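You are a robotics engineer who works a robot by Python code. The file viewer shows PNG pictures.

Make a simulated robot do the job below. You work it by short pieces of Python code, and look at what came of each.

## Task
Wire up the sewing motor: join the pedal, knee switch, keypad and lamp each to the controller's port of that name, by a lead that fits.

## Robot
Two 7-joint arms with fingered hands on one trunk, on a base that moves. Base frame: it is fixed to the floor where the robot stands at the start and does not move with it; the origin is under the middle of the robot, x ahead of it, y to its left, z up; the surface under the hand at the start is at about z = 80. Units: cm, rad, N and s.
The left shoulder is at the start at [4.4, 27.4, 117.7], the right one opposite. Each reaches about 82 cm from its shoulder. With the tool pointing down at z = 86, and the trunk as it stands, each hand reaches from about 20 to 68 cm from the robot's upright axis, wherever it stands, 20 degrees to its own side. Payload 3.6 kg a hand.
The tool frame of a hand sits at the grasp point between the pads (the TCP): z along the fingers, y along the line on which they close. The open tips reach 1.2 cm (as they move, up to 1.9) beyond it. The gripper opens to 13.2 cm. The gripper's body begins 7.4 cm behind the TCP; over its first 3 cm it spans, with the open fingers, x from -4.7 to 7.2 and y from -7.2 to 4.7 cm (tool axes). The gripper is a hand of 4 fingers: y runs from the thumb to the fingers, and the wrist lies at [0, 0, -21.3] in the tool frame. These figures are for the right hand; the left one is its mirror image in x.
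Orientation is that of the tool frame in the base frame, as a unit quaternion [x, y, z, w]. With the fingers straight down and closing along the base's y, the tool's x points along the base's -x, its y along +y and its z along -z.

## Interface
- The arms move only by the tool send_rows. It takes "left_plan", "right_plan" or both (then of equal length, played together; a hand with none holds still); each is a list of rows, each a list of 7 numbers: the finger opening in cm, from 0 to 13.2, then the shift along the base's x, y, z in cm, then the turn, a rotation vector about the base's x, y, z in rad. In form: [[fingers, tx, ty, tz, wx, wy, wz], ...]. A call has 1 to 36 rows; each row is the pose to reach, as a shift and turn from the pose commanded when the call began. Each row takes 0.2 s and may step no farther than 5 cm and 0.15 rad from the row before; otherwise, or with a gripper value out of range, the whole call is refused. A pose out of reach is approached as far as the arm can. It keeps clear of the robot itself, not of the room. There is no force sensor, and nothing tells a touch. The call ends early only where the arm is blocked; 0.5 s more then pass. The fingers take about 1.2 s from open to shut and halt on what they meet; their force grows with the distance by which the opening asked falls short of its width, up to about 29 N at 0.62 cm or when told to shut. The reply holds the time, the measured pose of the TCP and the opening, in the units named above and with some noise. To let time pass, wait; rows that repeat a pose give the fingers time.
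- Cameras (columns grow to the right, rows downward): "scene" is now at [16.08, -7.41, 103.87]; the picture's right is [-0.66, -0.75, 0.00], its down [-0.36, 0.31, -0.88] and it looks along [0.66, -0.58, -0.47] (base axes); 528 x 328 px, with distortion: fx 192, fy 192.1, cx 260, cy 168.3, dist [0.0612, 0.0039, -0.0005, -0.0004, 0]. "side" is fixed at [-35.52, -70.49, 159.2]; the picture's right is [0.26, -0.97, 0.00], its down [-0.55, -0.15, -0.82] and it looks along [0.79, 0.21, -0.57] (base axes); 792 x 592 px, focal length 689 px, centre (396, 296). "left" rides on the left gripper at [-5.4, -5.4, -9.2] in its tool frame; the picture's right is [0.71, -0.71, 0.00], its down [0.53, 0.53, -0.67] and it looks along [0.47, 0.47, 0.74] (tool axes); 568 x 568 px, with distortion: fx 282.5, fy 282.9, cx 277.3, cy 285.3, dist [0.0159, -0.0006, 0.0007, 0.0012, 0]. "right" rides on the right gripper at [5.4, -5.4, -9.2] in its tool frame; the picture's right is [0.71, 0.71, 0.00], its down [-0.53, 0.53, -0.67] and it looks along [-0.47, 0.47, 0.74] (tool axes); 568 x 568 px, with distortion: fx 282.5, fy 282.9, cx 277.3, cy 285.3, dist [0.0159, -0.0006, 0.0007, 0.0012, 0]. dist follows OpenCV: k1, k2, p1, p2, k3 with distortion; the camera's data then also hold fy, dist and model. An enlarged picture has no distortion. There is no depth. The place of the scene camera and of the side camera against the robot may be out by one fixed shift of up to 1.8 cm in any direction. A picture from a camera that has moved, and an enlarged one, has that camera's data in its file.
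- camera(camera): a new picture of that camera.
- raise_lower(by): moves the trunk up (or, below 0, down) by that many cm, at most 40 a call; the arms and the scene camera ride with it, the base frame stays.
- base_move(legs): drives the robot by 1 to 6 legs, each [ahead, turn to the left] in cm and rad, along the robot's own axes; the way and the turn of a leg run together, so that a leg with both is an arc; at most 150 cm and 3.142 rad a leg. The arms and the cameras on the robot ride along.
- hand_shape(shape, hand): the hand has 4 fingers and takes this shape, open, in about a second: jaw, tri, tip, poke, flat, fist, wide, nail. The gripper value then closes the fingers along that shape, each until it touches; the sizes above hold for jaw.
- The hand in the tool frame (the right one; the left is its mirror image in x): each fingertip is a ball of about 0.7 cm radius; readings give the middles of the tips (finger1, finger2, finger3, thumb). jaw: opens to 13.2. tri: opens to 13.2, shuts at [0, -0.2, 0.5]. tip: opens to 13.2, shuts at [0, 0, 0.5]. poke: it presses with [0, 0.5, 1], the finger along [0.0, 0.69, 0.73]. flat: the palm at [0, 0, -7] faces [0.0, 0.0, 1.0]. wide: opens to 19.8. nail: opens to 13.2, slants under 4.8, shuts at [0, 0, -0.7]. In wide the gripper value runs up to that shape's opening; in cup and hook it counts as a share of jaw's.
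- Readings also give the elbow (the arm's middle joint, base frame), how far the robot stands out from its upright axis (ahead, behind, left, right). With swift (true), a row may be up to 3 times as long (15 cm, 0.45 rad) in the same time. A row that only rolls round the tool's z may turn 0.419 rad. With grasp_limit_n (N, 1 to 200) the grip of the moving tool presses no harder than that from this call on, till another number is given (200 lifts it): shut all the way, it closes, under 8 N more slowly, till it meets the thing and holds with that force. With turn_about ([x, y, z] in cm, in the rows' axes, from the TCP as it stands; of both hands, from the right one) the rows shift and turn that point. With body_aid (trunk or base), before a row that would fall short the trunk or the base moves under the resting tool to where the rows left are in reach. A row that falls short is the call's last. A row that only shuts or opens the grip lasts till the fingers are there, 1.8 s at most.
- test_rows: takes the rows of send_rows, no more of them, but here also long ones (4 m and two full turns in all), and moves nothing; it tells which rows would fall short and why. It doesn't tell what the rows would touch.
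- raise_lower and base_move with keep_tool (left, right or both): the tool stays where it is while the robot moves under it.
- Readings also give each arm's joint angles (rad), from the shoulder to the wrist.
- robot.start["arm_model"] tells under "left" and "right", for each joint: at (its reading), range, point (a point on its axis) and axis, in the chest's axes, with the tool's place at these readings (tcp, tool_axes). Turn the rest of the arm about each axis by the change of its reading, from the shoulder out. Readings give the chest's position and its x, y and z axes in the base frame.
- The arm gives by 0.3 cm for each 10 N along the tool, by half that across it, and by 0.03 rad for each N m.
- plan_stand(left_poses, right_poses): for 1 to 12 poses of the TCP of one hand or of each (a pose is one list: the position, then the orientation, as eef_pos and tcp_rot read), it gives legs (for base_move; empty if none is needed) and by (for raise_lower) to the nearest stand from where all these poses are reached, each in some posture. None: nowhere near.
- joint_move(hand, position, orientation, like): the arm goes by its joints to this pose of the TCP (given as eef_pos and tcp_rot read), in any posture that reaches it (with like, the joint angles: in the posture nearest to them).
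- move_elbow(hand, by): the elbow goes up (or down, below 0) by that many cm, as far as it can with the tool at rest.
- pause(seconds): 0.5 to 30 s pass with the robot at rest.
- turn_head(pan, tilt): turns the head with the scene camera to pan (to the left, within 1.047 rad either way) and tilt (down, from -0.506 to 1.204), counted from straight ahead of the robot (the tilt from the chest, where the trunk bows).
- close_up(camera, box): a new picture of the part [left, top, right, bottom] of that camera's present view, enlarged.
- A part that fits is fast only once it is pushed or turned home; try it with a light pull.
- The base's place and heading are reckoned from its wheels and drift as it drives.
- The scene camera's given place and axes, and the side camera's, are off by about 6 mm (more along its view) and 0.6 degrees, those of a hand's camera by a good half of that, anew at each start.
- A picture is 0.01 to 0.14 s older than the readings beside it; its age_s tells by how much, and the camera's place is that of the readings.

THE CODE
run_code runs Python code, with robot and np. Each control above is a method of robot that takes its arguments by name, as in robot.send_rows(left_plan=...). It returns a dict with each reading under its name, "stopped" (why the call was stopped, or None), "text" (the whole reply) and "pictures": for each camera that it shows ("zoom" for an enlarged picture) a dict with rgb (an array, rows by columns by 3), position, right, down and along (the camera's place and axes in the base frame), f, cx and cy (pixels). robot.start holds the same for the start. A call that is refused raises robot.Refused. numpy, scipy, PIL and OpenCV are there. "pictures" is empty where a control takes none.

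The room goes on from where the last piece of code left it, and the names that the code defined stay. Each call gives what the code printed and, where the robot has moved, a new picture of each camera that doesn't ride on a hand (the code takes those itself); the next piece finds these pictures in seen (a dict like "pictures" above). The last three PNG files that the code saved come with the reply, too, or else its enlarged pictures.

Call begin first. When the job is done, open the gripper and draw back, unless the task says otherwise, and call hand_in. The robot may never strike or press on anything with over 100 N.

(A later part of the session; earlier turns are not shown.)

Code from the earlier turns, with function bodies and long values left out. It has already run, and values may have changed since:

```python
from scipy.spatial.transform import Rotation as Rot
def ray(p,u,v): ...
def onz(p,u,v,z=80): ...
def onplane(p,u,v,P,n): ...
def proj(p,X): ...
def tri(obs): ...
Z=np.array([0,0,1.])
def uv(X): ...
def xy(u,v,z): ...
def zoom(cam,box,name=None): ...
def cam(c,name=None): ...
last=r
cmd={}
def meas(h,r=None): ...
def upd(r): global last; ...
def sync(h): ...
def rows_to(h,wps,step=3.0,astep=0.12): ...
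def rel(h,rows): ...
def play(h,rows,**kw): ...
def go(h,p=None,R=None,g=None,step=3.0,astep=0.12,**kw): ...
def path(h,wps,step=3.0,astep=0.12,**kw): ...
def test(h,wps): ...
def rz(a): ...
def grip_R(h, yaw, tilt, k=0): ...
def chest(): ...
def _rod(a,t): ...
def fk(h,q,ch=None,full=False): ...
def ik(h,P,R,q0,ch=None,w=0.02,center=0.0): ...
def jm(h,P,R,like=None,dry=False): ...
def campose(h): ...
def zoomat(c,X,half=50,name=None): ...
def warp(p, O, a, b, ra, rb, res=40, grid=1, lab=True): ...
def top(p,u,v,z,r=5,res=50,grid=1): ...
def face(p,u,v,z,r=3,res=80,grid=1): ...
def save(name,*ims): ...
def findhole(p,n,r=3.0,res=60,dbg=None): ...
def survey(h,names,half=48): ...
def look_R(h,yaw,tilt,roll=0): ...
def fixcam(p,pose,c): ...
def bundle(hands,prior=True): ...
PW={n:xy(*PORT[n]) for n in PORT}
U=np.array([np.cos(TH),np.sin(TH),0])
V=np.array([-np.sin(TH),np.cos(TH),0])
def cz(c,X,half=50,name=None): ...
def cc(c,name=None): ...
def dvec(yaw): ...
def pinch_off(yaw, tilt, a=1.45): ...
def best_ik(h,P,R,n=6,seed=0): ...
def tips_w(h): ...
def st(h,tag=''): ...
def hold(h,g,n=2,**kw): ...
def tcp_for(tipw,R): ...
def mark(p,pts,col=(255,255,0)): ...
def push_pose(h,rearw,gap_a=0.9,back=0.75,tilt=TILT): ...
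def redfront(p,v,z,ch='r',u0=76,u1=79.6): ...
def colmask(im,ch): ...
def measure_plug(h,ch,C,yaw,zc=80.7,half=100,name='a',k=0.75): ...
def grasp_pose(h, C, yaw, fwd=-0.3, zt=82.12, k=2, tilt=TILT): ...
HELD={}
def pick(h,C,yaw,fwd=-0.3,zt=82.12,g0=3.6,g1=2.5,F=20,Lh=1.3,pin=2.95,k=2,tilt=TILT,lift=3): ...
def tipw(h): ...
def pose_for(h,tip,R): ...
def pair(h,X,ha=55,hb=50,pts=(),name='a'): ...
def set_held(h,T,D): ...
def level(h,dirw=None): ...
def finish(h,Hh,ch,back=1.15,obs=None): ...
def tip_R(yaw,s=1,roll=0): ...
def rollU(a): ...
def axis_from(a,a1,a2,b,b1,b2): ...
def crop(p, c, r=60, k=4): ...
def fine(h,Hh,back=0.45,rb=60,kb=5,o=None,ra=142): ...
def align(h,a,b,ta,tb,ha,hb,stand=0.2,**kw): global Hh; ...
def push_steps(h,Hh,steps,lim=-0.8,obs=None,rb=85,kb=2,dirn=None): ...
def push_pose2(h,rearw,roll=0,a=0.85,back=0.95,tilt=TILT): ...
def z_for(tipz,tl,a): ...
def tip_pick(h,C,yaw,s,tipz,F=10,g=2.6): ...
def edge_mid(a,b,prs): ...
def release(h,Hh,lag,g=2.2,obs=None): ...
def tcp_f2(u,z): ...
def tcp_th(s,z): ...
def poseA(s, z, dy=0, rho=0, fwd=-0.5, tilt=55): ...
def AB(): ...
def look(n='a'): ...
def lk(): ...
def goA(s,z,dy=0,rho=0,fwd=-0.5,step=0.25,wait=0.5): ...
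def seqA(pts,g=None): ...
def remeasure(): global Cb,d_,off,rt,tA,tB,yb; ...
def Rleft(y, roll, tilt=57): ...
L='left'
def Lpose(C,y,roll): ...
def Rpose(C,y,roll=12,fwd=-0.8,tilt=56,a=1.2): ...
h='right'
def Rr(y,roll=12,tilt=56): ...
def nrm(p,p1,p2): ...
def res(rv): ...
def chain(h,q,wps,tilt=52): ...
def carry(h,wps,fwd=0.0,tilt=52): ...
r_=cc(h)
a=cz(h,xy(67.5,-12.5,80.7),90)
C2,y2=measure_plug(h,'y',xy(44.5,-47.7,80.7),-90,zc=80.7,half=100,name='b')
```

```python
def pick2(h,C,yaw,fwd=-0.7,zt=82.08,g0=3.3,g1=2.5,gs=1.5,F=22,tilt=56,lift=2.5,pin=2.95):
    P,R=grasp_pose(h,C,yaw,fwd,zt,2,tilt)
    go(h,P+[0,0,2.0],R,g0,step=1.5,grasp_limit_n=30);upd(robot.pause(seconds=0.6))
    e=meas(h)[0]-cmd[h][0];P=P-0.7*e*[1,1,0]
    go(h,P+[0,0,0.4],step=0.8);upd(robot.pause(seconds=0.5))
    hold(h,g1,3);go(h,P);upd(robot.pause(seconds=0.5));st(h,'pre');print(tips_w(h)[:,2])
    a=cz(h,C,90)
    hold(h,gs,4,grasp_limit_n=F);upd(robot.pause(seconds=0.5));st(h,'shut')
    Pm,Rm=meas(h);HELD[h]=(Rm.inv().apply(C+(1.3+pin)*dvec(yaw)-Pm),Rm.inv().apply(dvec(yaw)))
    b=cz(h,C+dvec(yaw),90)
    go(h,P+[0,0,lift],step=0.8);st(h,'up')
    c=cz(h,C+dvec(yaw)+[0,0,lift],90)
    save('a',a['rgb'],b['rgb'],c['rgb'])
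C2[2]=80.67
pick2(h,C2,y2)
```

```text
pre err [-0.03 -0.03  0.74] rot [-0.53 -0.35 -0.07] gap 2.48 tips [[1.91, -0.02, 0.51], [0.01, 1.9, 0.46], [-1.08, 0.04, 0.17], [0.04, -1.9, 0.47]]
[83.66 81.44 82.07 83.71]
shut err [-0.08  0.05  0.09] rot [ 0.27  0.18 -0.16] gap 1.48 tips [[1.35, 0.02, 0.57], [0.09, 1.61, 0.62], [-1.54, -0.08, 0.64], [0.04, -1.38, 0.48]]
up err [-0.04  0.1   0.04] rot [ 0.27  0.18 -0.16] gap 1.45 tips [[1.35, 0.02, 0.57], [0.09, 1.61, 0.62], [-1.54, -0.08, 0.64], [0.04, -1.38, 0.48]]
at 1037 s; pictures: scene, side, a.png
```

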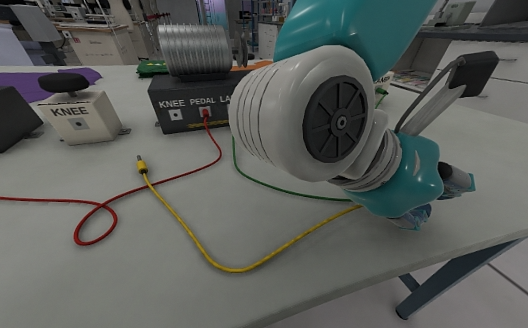

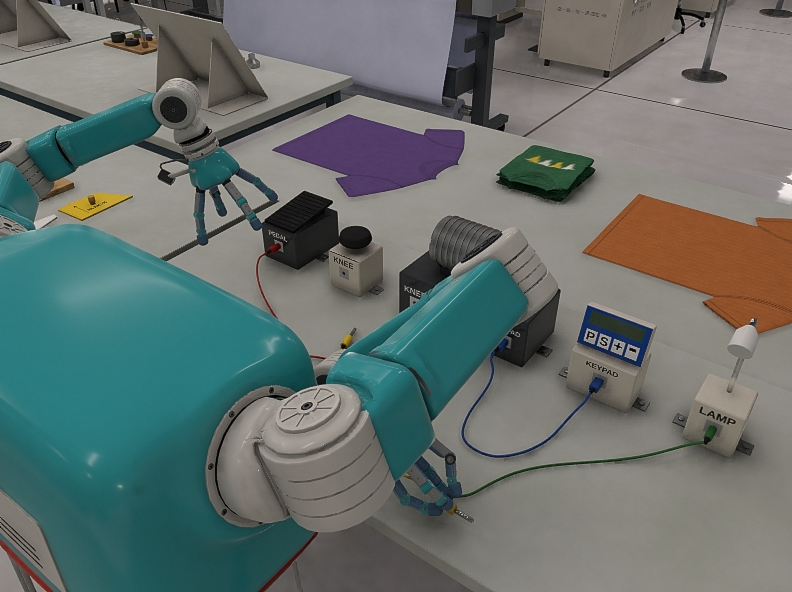

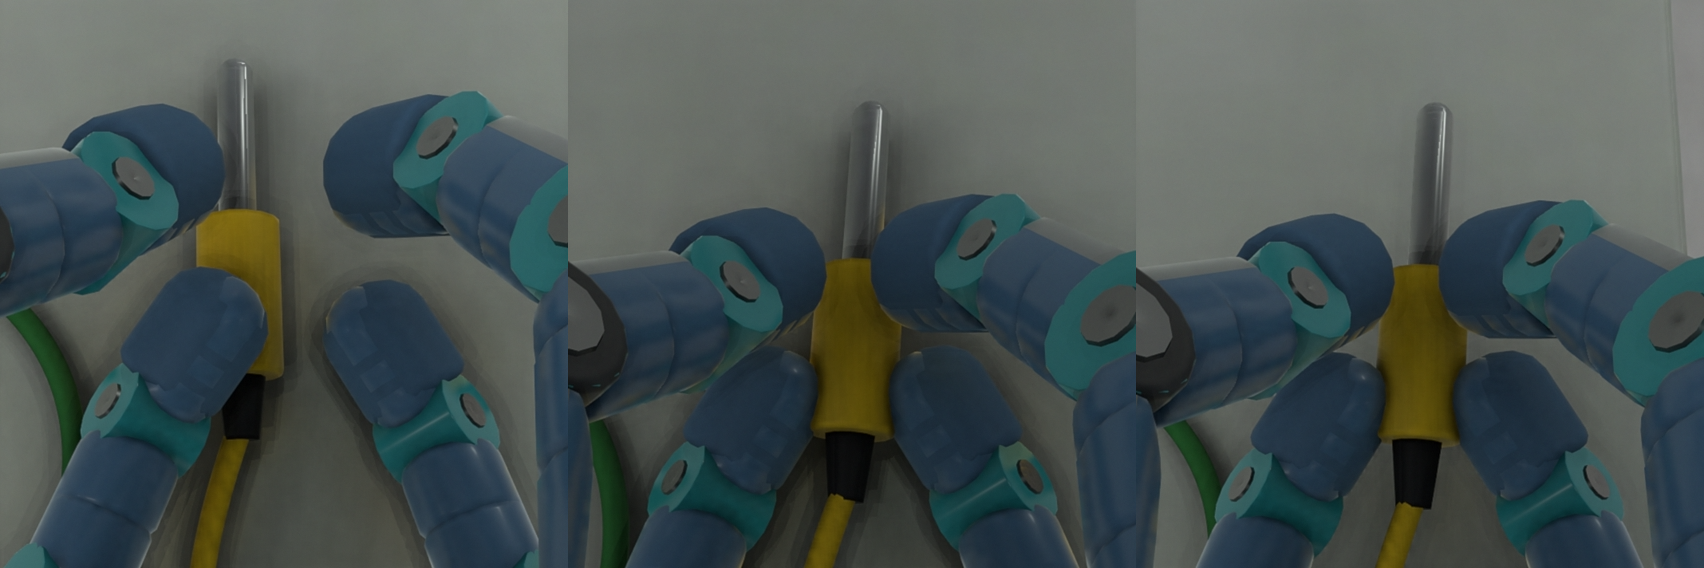

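```python
hold(h,1.0,4,grasp_limit_n=22);upd(robot.pause(seconds=0.5));st(h)
HELD[h]=(HELD[h][0],HELD[h][1])
Hh=PW['KNEE'].copy()
carry(h,[(46,-47.5,86,-85),(54,-46,86.5,-68),(61.5,-40,87,-48),(66.5,-31,87,-25),(69.5,-22,86.5,-8)],fwd=-0.7,tilt=56)
Rn=grip_R(h,0,56,2);go(h,pose_for(h,Hh-3*U+0.3*Z,Rn),Rn,step=1.2,astep=0.06)
go(L,xy(68,0,93),grip_R(L,-77,27,0),13.2);upd(robot.pause(seconds=0.8));st(h);print(last['right_joint angles'])
T,D=tipw(h);a,b=pair(h,Hh-2.8*U,65,55,[T,Hh])
```

```text
err [-0.06  0.15  0.05] rot [ 0.27  0.18 -0.16] gap 1.44 tips [[0.26, 0.0, 0.05], [-0.09, 1.38, 0.52], [-1.44, 0.01, 0.41], [-0.02, -0.65, 0.07]]
[1.904, 0.101, -2.093, 1.588, 0.871, -1.243, -1.531] 1.47
 err [ 0.01  0.06 -0.03] rot [-0.01  0.47  0.09] gap 1.47 tips [[0.15, 0.01, -0.08], [-0.09, 1.38, 0.52], [-1.42, 0.01, 0.52], [-0.05, -0.7, 0.22]]
[1.85, 0.051, -2.121, 1.431, 0.782, -1.089, -1.632]
at 1056 s; pictures: scene, side, a.png
```

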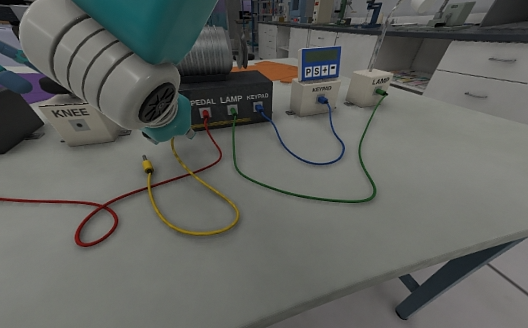

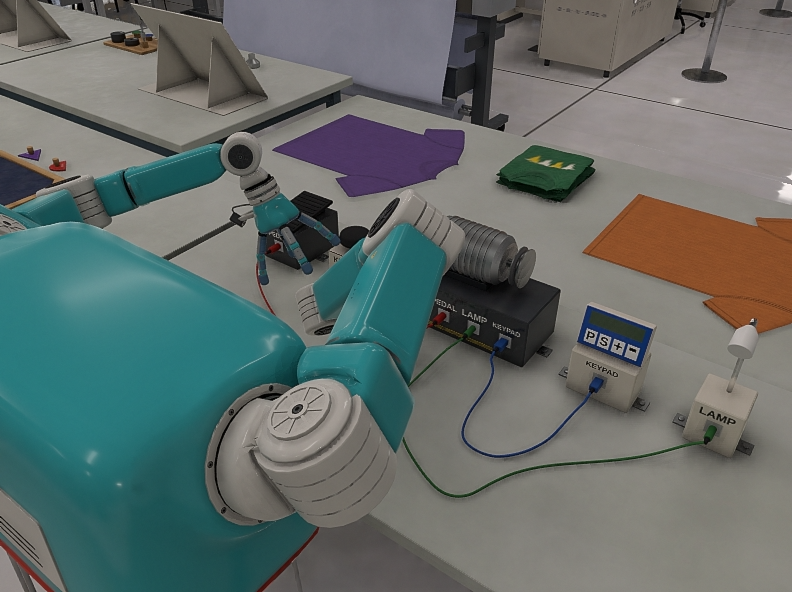

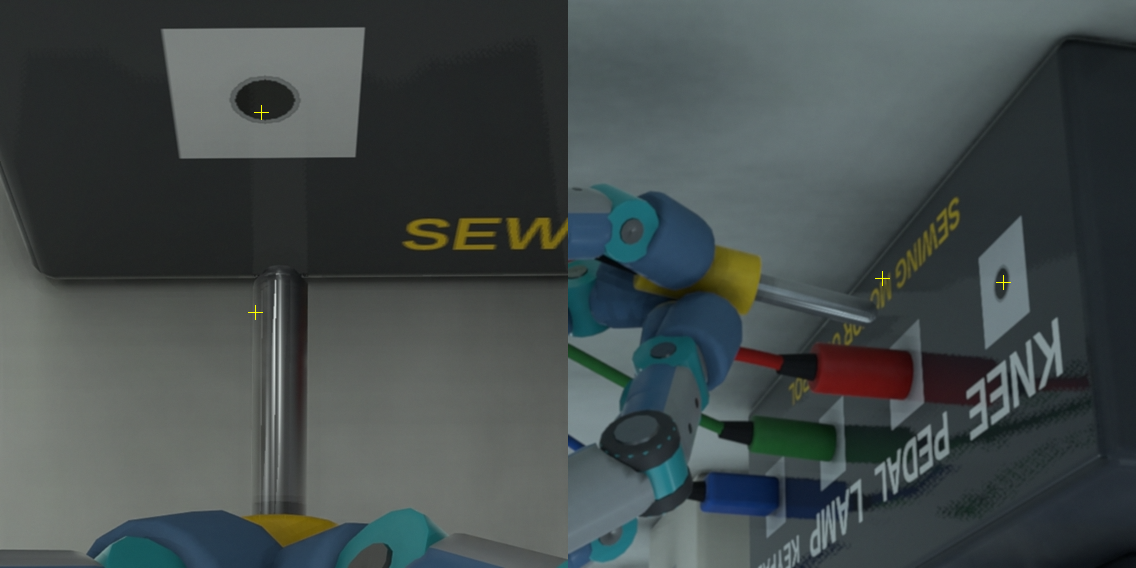

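```python
o=568
D=axis_from(a,(279.5,512),(281,285),b,(760-o,290),(866-o,311.5))
T,e=tri([(a,281,274),(b,877-o,314)]);Hh,e2=tri([(a,265,99.5),(b,1002.5-o,282.5)])
print(uv(D),np.degrees(np.arcsin(D[2])),uv(T),e,uv(Hh),e2)
set_held(h,T,D);Rn=level(h)
go(h,pose_for(h,Hh-2.5*U,Rn),Rn,step=0.8,astep=0.05)
go(h,pose_for(h,Hh-0.8*U,Rn),Rn,step=0.6);upd(robot.pause(seconds=0.8));st(h)
a,b=fine(h,Hh,back=1.4,rb=130,kb=3,ra=240)
```

```text
[ 0.99 -0.01  0.11] 6.0325540445250025 [ 76.39 -18.49  85.44] [0.05 0.05] [ 79.49 -18.28  84.44] [0.08 0.08]
 err [-0.07 -0.04  0.02] rot [-0.08  0.22 -0.13] gap 1.47 tips [[0.15, 0.01, -0.08], [-0.09, 1.38, 0.52], [-1.42, 0.01, 0.52], [-0.05, -0.7, 0.22]]
b starts at x = 960
at 1058 s; pictures: scene, side, a.png
```

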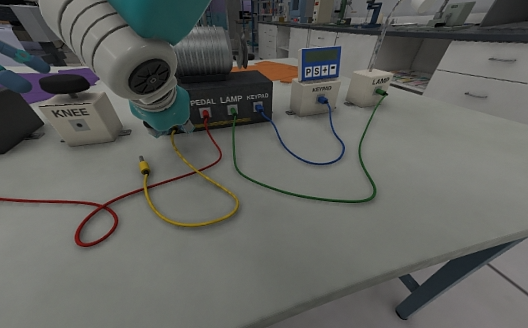

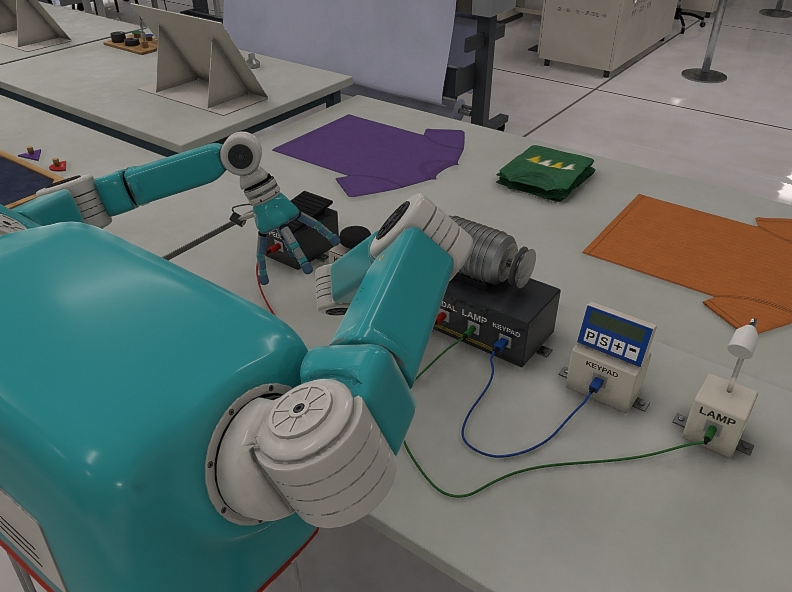

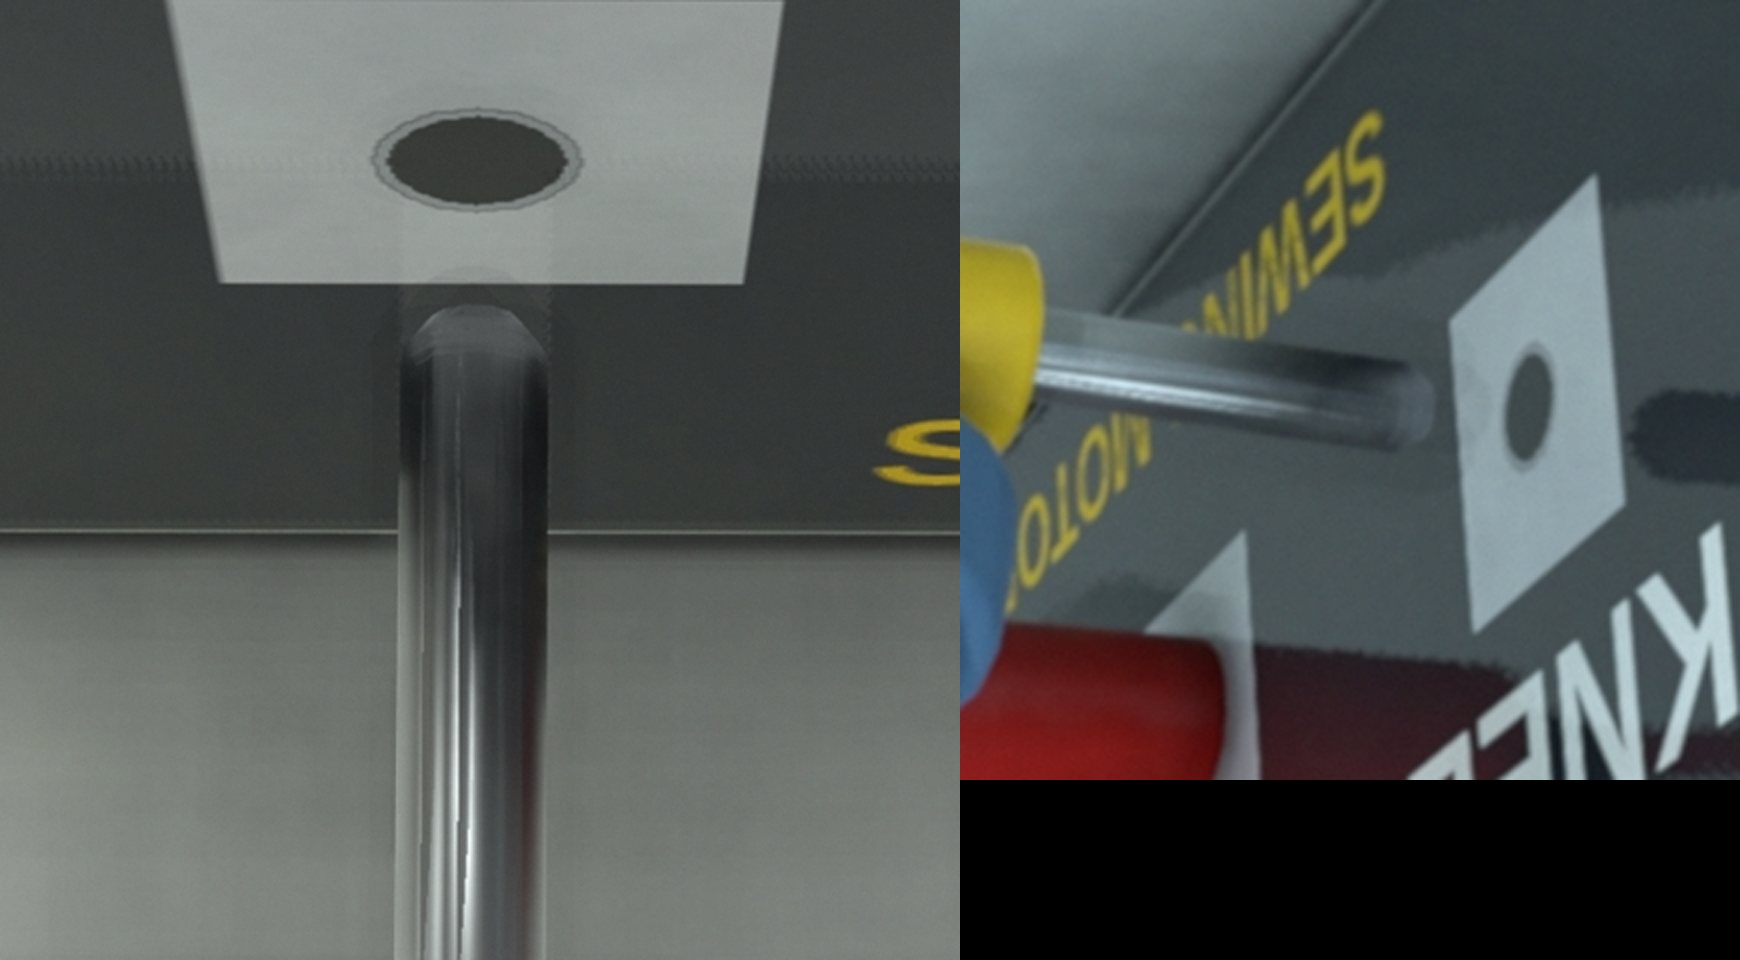

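```python
o=960
D=axis_from(a,(470,950),(474,380),b,(1042-o,353),(1390-o,405))
T,e=tri([(a,474,328),(b,1425-o,409)]);Hh,e2=tri([(a,477,160),(b,1529-o,406)])
print(uv(D),np.degrees(np.arcsin(D[2])),uv(T),e,uv(Hh),e2,uv(Hh-T))
set_held(h,T,D);Rn=level(h)
err=meas(h)[0]-cmd[h][0]
Rm=meas(h)[1];Rn=Rot.from_rotvec(np.cross(D,U))*cmd[h][1]
Pn=cmd[h][0]+(Hh-0.25*U-T)+(cmd[h][1].apply(HELD[h][0])-Rn.apply(HELD[h][0]))
go(h,Pn,Rn,step=0.4,astep=0.03);upd(robot.pause(seconds=0.8));st(h)
a,b=fine(h,Hh,back=0.5,rb=90,kb=4,ra=170)
```

```text
[ 1.   -0.    0.05] 2.7874435537987416 [ 78.69 -18.27  84.55] [0.08 0.08] [ 79.48 -18.28  84.45] [0.1 0.1] [ 0.79 -0.01 -0.1 ]
 err [-0.05 -0.03 -0.08] rot [0.1  0.27 0.03] gap 1.47 tips [[0.15, 0.01, -0.08], [-0.09, 1.38, 0.52], [-1.42, 0.01, 0.52], [-0.05, -0.7, 0.22]]
b starts at x = 680
at 1060 s; pictures: scene, side, a.png
```

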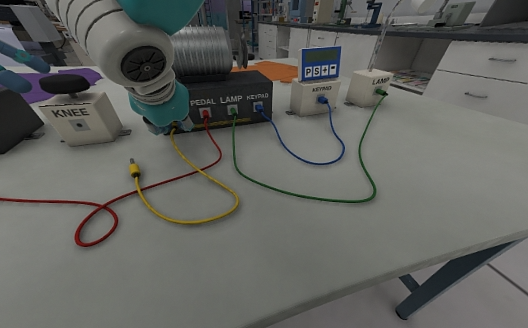

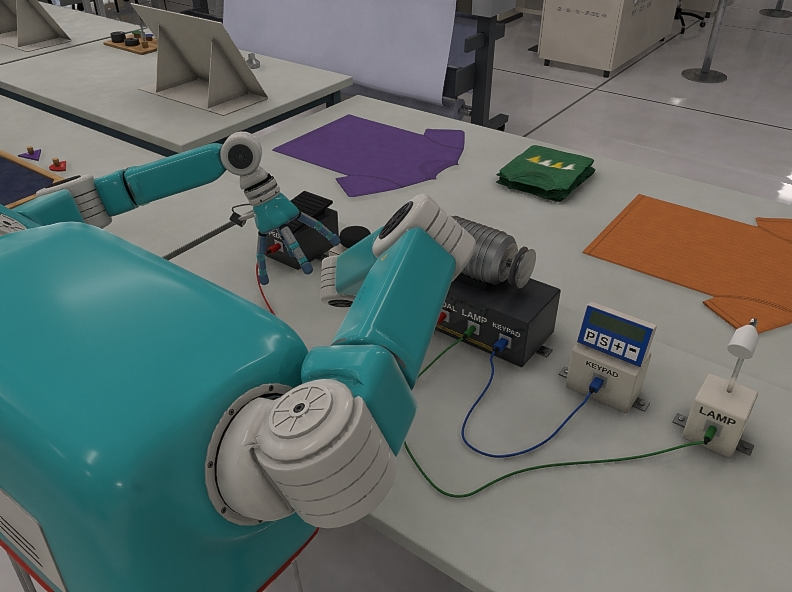

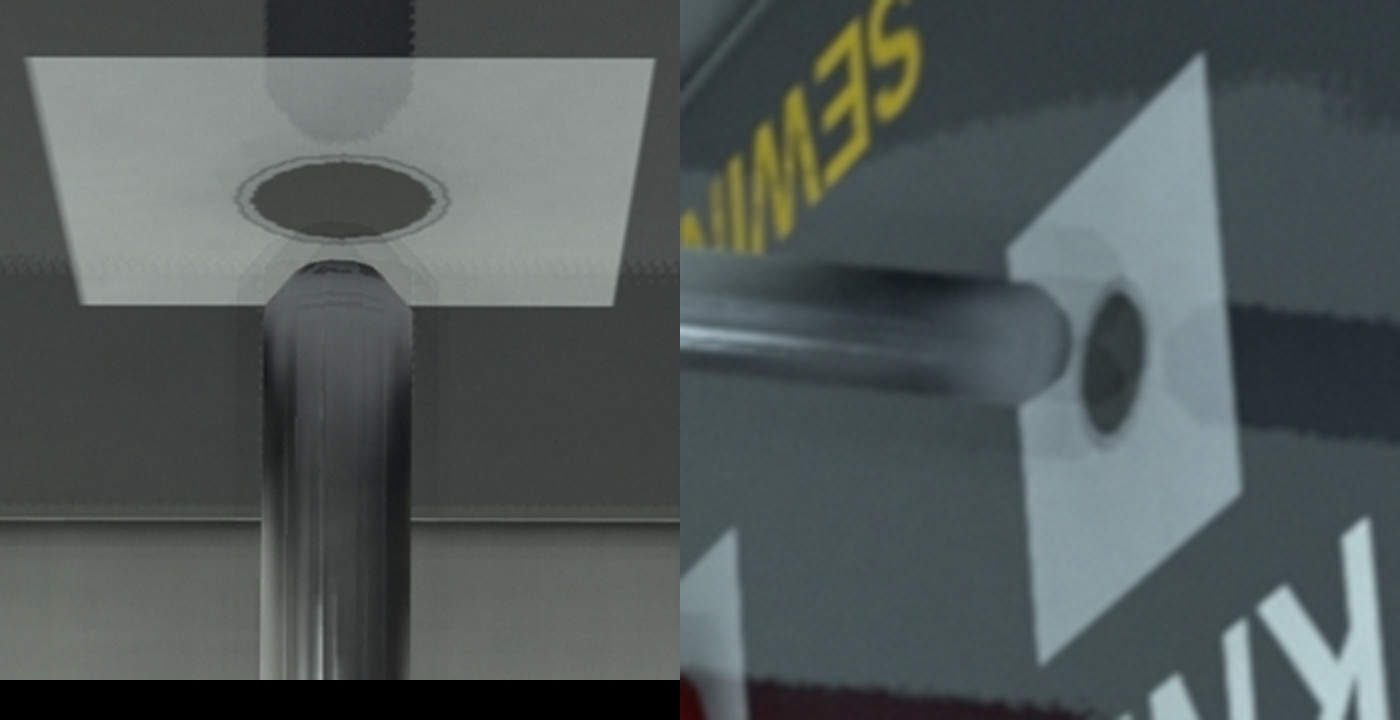

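```python
hold(h,1.0,3,grasp_limit_n=28)
go(h,cmd[h][0]+0.07*Z-0.02*V);upd(robot.pause(seconds=0.5))
push_steps(h,Hh,[0.3,0.3,0.4,0.4,0.4,0.4,0.3,0.25],lim=-0.5,rb=100,kb=2)
```

```text
0.3 err [ 0.03 -0.06 -0.01] u 75.01
0.3 err [-0.01  0.07  0.01] u 75.27
0.4 err [ 0.01 -0.04 -0.14] u 75.68
0.4 err [0.05 0.07 0.07] u 76.13
0.4 err [-0.09  0.07 -0.1 ] u 76.38
0.4 err [-0.21  0.08 -0.15] u 76.67
0.3 err [-0.5   0.07  0.03] u 76.68
0.25 err [-0.61  0.01 -0.05] u 76.82
at 1071 s; pictures: scene, side, a.png
```

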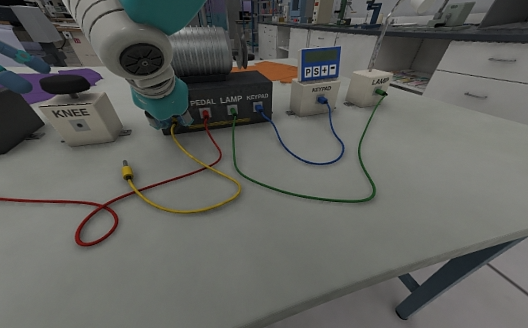

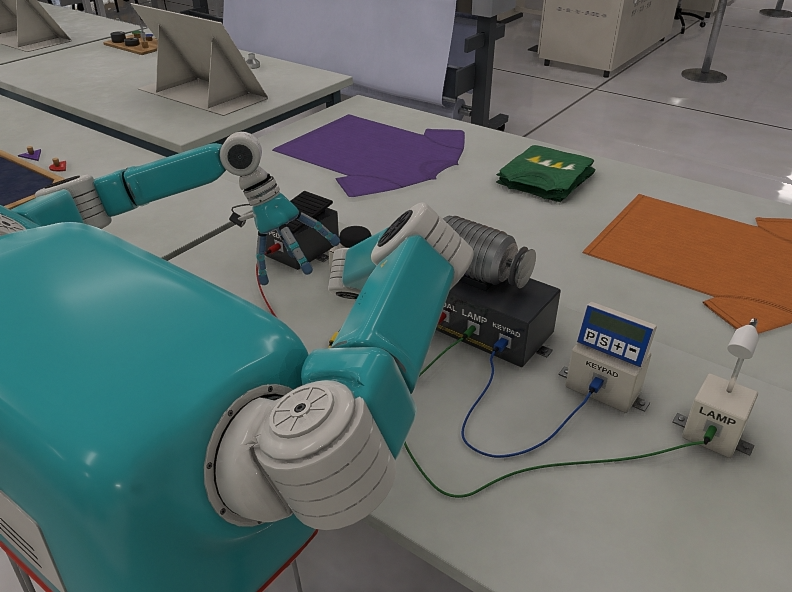

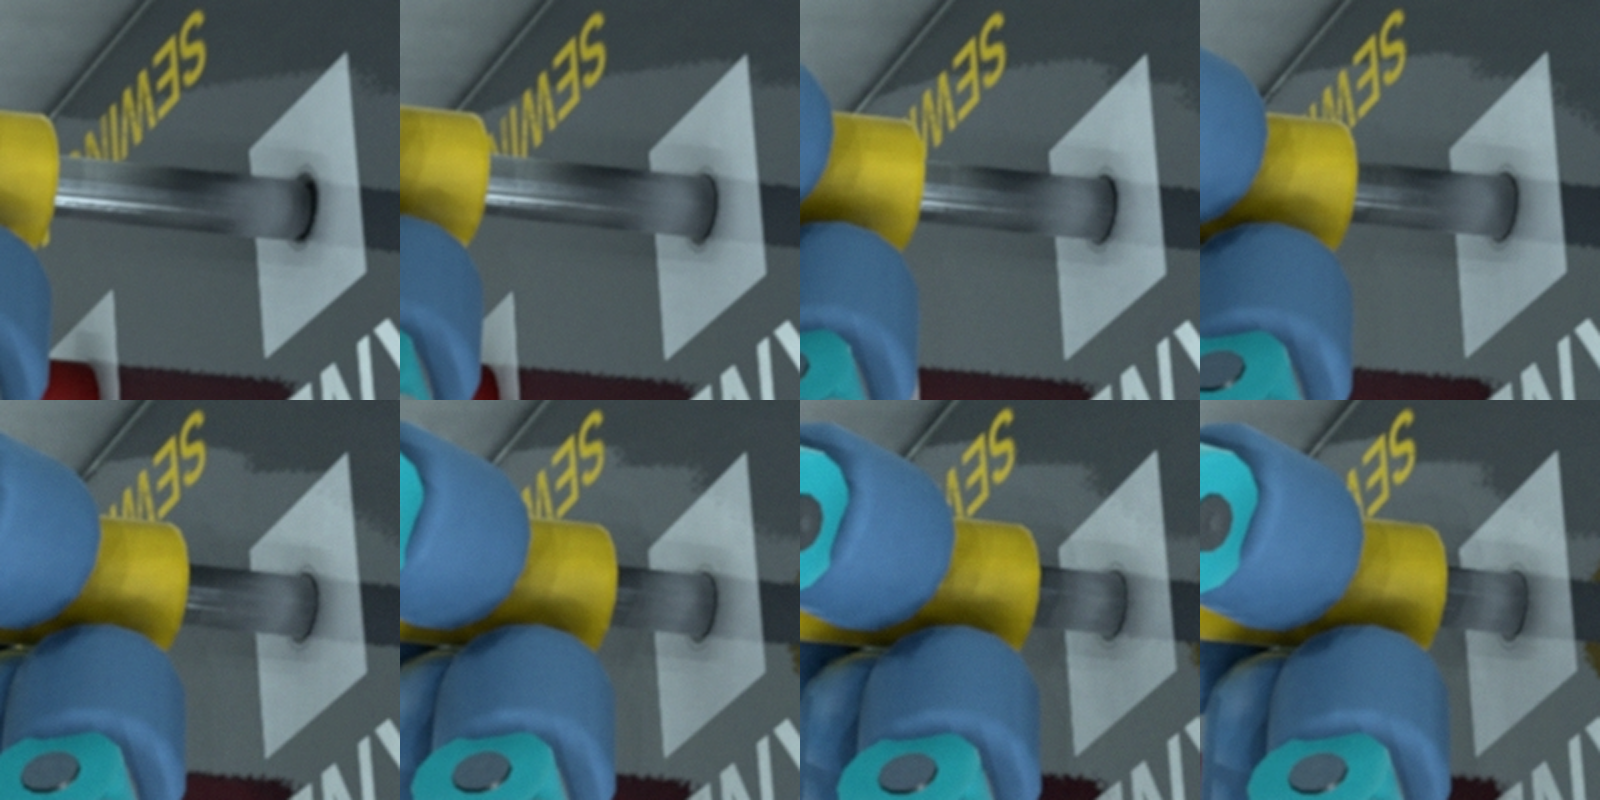

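```python
push_steps(h,Hh,[0.15]*8,lim=-0.88,rb=100,kb=2);st(h)
```

```text
0.15 err [-0.72  0.   -0.07] u 76.86
0.15 err [-0.73  0.05 -0.04] u 77.0
0.15 err [-0.61  0.15 -0.1 ] u 77.27
0.15 err [-0.5   0.16 -0.01] u 77.52
0.15 err [-0.66  0.07  0.05] u 77.52
0.15 err [-0.55  0.09 -0.08] u 77.77
0.15 err [-0.63  0.04 -0.01] u 77.85
0.15 err [-0.68  0.15 -0.04] u 77.94
 err [-0.68  0.15 -0.04] rot [0.22 0.77 0.14] gap 1.48 tips [[0.15, 0.01, -0.08], [-0.09, 1.38, 0.52], [-1.42, 0.01, 0.52], [-0.05, -0.7, 0.22]]
at 1079 s; pictures: scene, side, a.png
```

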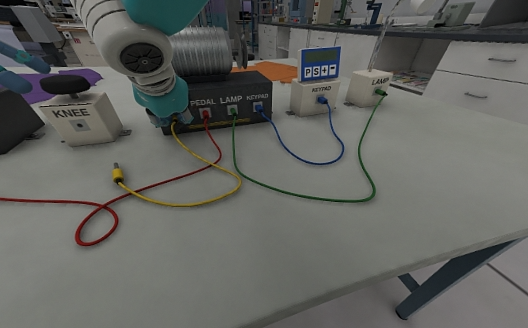

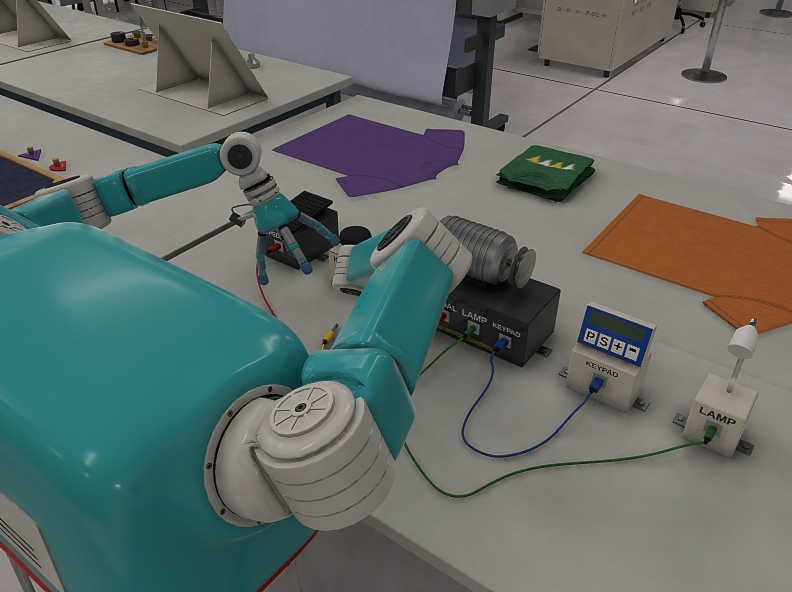

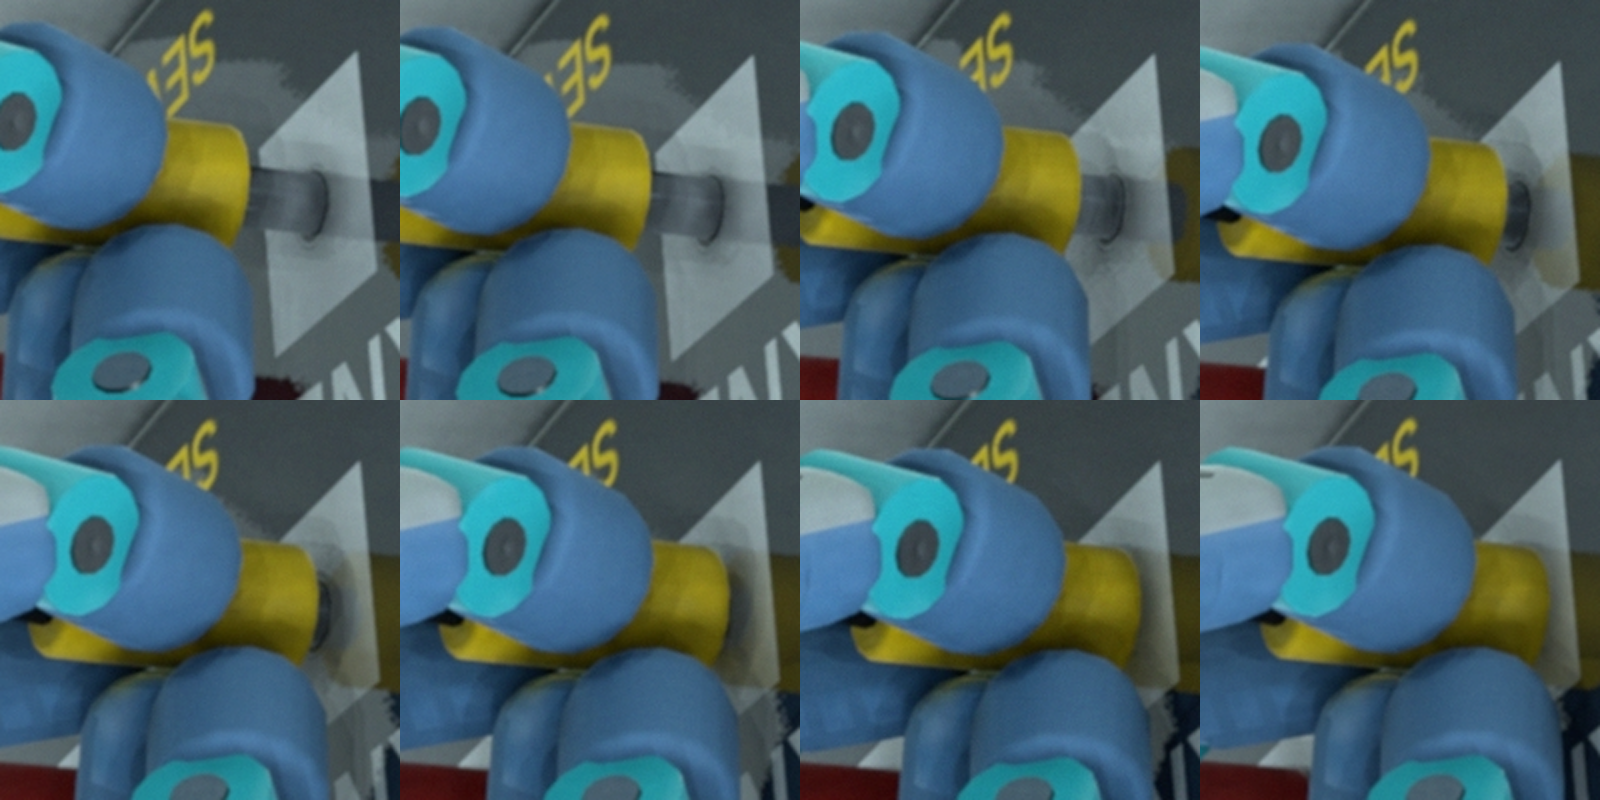

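```python
push_steps(h,Hh,[0.12]*4,lim=-0.85,rb=100,kb=2);st(h)
```

```text
0.12 err [-0.8   0.15 -0.04] u 77.94
0.12 err [-0.91  0.16 -0.05] u 77.96
 err [-0.91  0.16 -0.05] rot [ 0.24  1.08 -0.1 ] gap 1.48 tips [[0.15, 0.01, -0.08], [-0.09, 1.38, 0.52], [-1.42, 0.01, 0.52], [-0.05, -0.7, 0.22]]
at 1081 s; pictures: scene, side, a.png
```

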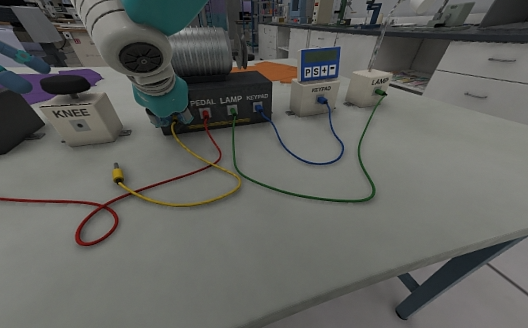

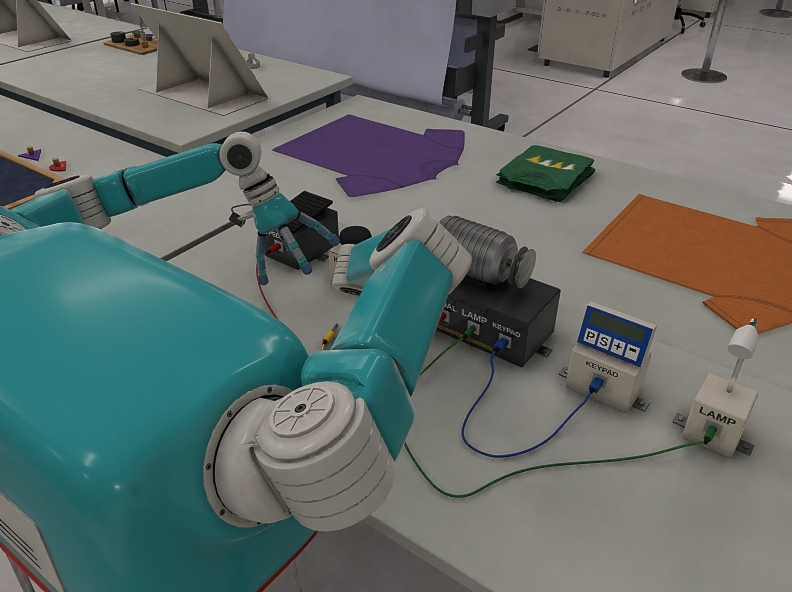

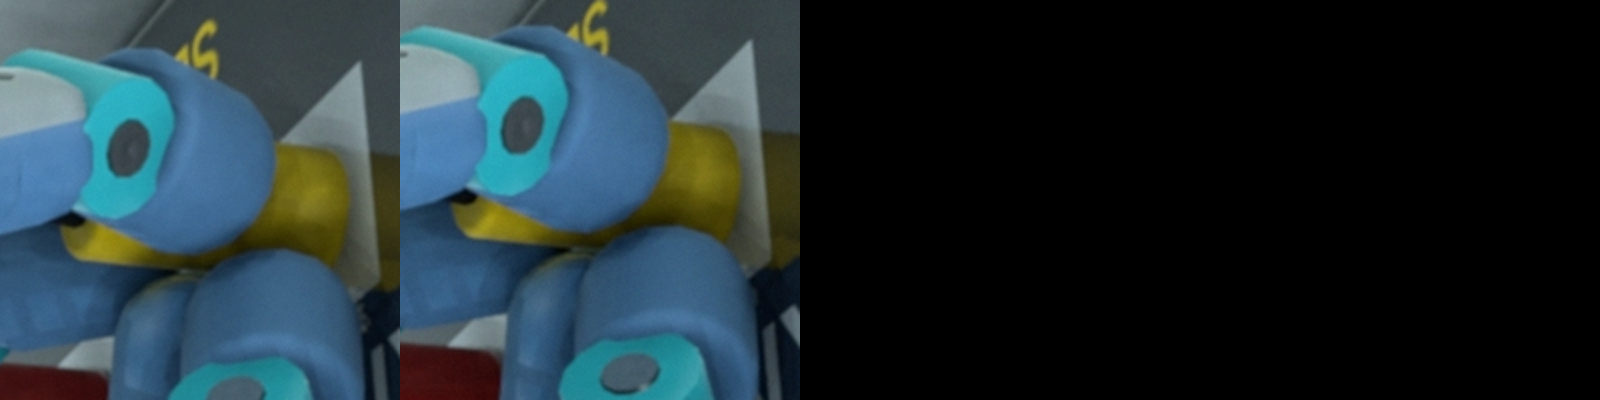

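```python
def release2(h,Hh,lag,gh,g,o):
    X=Hh-1.2*U;ims=[]
    go(h,cmd[h][0]-lag*U,step=0.3)
    hold(h,gh,3,grasp_limit_n=5)
    go(h,cmd[h][0]-0.3*U,step=0.15);upd(robot.pause(seconds=0.5));st(h,'pull')
    b=cz(o,X,48);ims.append(crop(b,proj(b,X),85,3)['rgb'])
    hold(h,gh,3,grasp_limit_n=1)
    P,R=cmd[h][:2]
    play(h,[(P-0.15*U,R,g),(P-0.45*U,R,g),(P-0.7*U,R,g)]);upd(robot.pause(seconds=1.2));st(h)
    hold(h,g+0.9,2,grasp_limit_n=30)
    go(h,cmd[h][0]-1.5*U+0.5*Z,step=0.7);go(h,cmd[h][0]-2*U+3*Z,step=1.2)
    b=cz(o,X,48);ims.append(crop(b,proj(b,X),85,3)['rgb']);a=cz(h,X,55);save('a',*ims,a['rgb'])
release2(h,Hh,0.88,1.0,2.4,L)
```

```text
pull err [ 0.13 -0.08 -0.01] rot [-0.    0.05 -0.04] gap 1.46 tips [[0.56, -0.02, 0.07], [0.0, 1.47, 0.54], [-1.51, -0.01, 0.58], [-0.03, -0.99, 0.26]]
 err [-0.08 -0.   -0.07] rot [ 0.02  0.28 -0.07] gap 2.35 tips [[1.89, 0.0, 0.55], [0.07, 1.85, 0.48], [-1.91, 0.02, 0.63], [0.04, -1.76, 0.5]]
at 1090 s; pictures: scene, side, a.png
```

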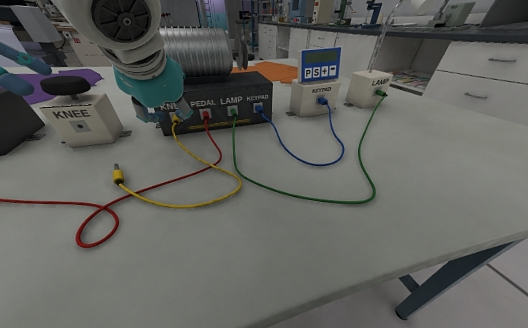

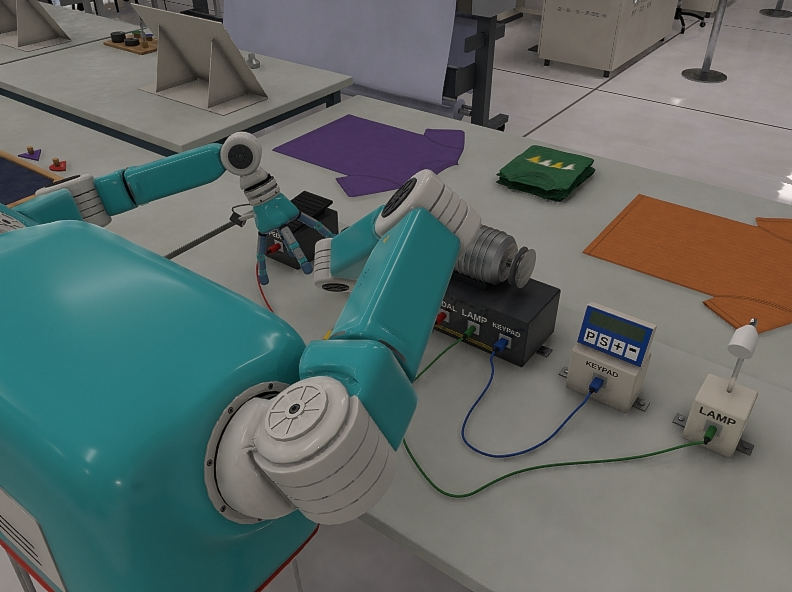

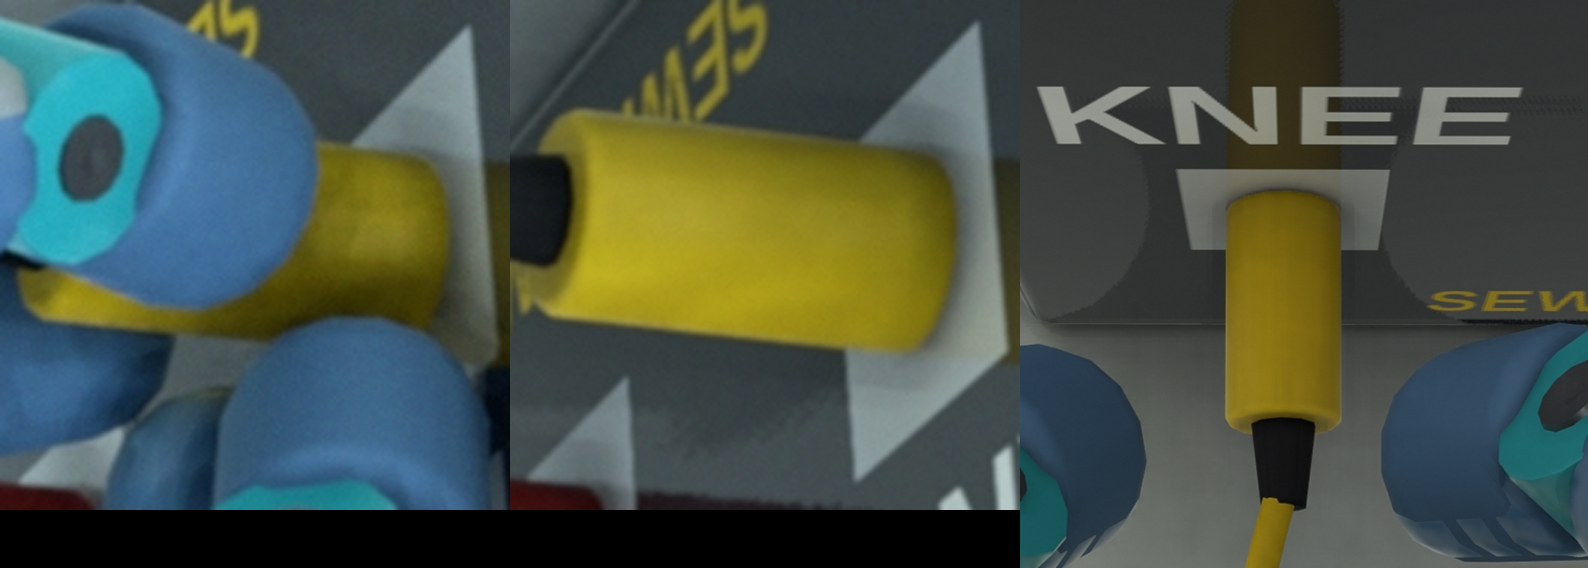

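```python
go(h,xy(66,-30,99),grip_R(h,0,40,2),g=6)
qn=np.array(last['right_joint angles']);print(qn)
for pp,y in [((67,-19,92),77),((67,-21,92),70)]:
    for q,m in best_ik(h,xy(*pp),grip_R(h,y,28,0),n=8)[:3]: print(pp,y,q,round(m,2))
print(last['left_joint angles'])
sc=cc('scene');l_=cc(L);save('a',top(sc,64,-8,80.6,14,22,2),top(l_,64,-8,80.6,14,22,2))
```

```text
[ 2.17  0.62 -2.04  2.01  1.13 -0.96 -1.9 ]
(67, -19, 92) 77 [ 1.38  0.49 -1.21  1.44  1.5  -1.09 -0.95] 0.89
(67, -19, 92) 77 [ 1.55  0.53 -1.47  1.44 -1.44  0.89  2.18] 0.82
(67, -19, 92) 77 [ 2.21  0.2  -2.53  1.43 -2.59 -0.45 -2.21] 0.03
(67, -21, 92) 70 [ 1.37  0.56 -1.23  1.54  1.43 -1.06 -0.78] 0.94
(67, -21, 92) 70 [ 1.49  0.59 -1.4   1.54 -1.6   0.94  2.38] 0.63
(67, -21, 92) 70 [ 2.23  0.24 -2.55  1.52 -2.54 -0.36 -2.18] 0.02
[0.949, 0.927, -0.686, 1.623, 1.536, -1.422, -1.377]
at 1092 s; pictures: scene, side, a.png
```

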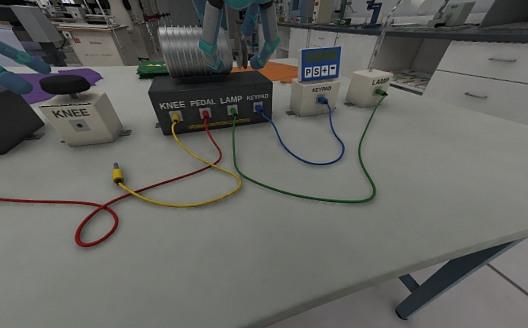

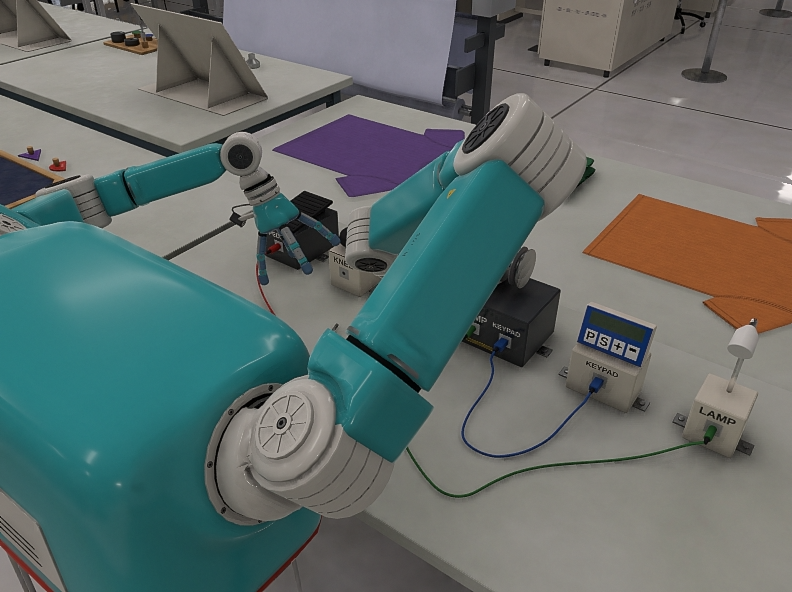

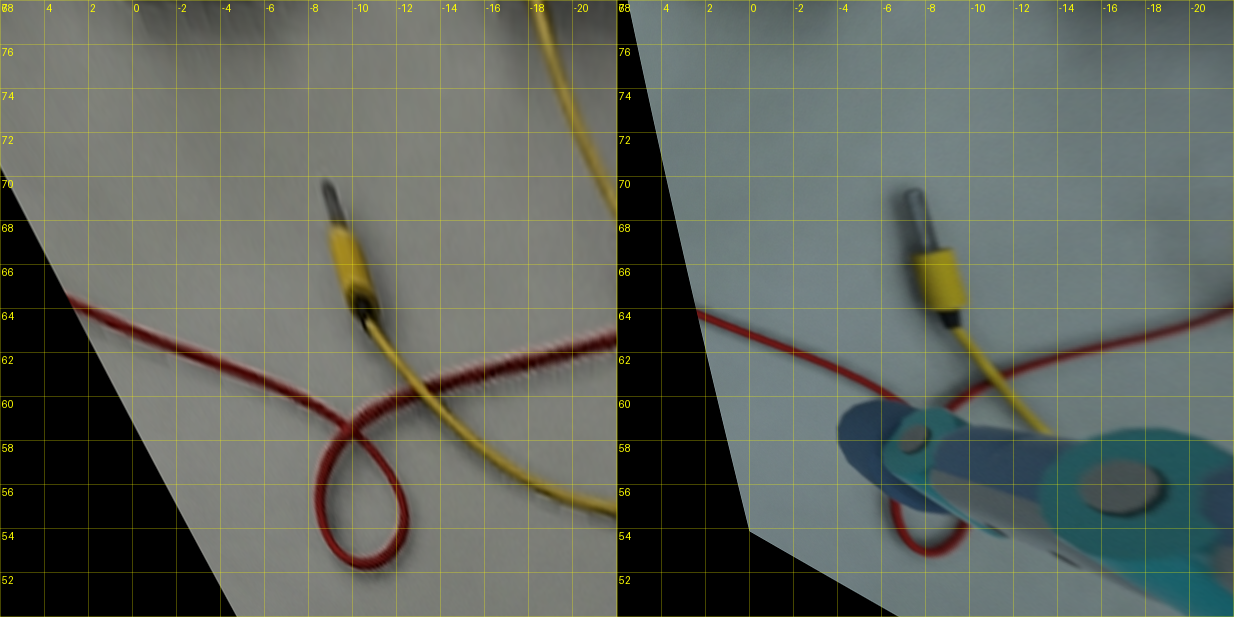

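```python
go(h,xy(62,-32,99));go(h,xy(62,-32,99),grip_R(h,75,28,0));print(last['right_joint angles'])
go(L,xy(62,0,100),g=6)
P,R=grasp_pose(L,xy(65.2,-8.6,80.67),14,fwd=-0.7,zt=82.08,tilt=55)
jm(L,P+12*Z+2*U,R,like=np.array([1.45,0.48,-1.85,1.88,0.45,-1.52,-1.71]))
go(L,P+4.5*Z,R,6);upd(robot.pause(seconds=1.0));print(last['left_joint angles'])
C1,y1=measure_plug(L,'y',xy(65.2,-8.6,80.7),14,zc=80.7,half=100,name='b')
```

```text
[1.88, 1.016, -1.806, 1.915, 2.002, -0.695, -1.031]
left ik [ 1.8   0.61 -1.91  2.07  0.71 -1.51 -1.61] 0.0 0.45
now [66.73 -8.76 94.01] [1.787, 0.618, -1.901, 2.068, 0.705, -1.518, -1.627]
[1.642, 0.51, -1.986, 2.019, 0.565, -1.559, -1.51]
centre [65.49 -8.52] yaw 16.8 len 2.77 wid 1.35
at 1103 s; pictures: scene, side, b.png
```

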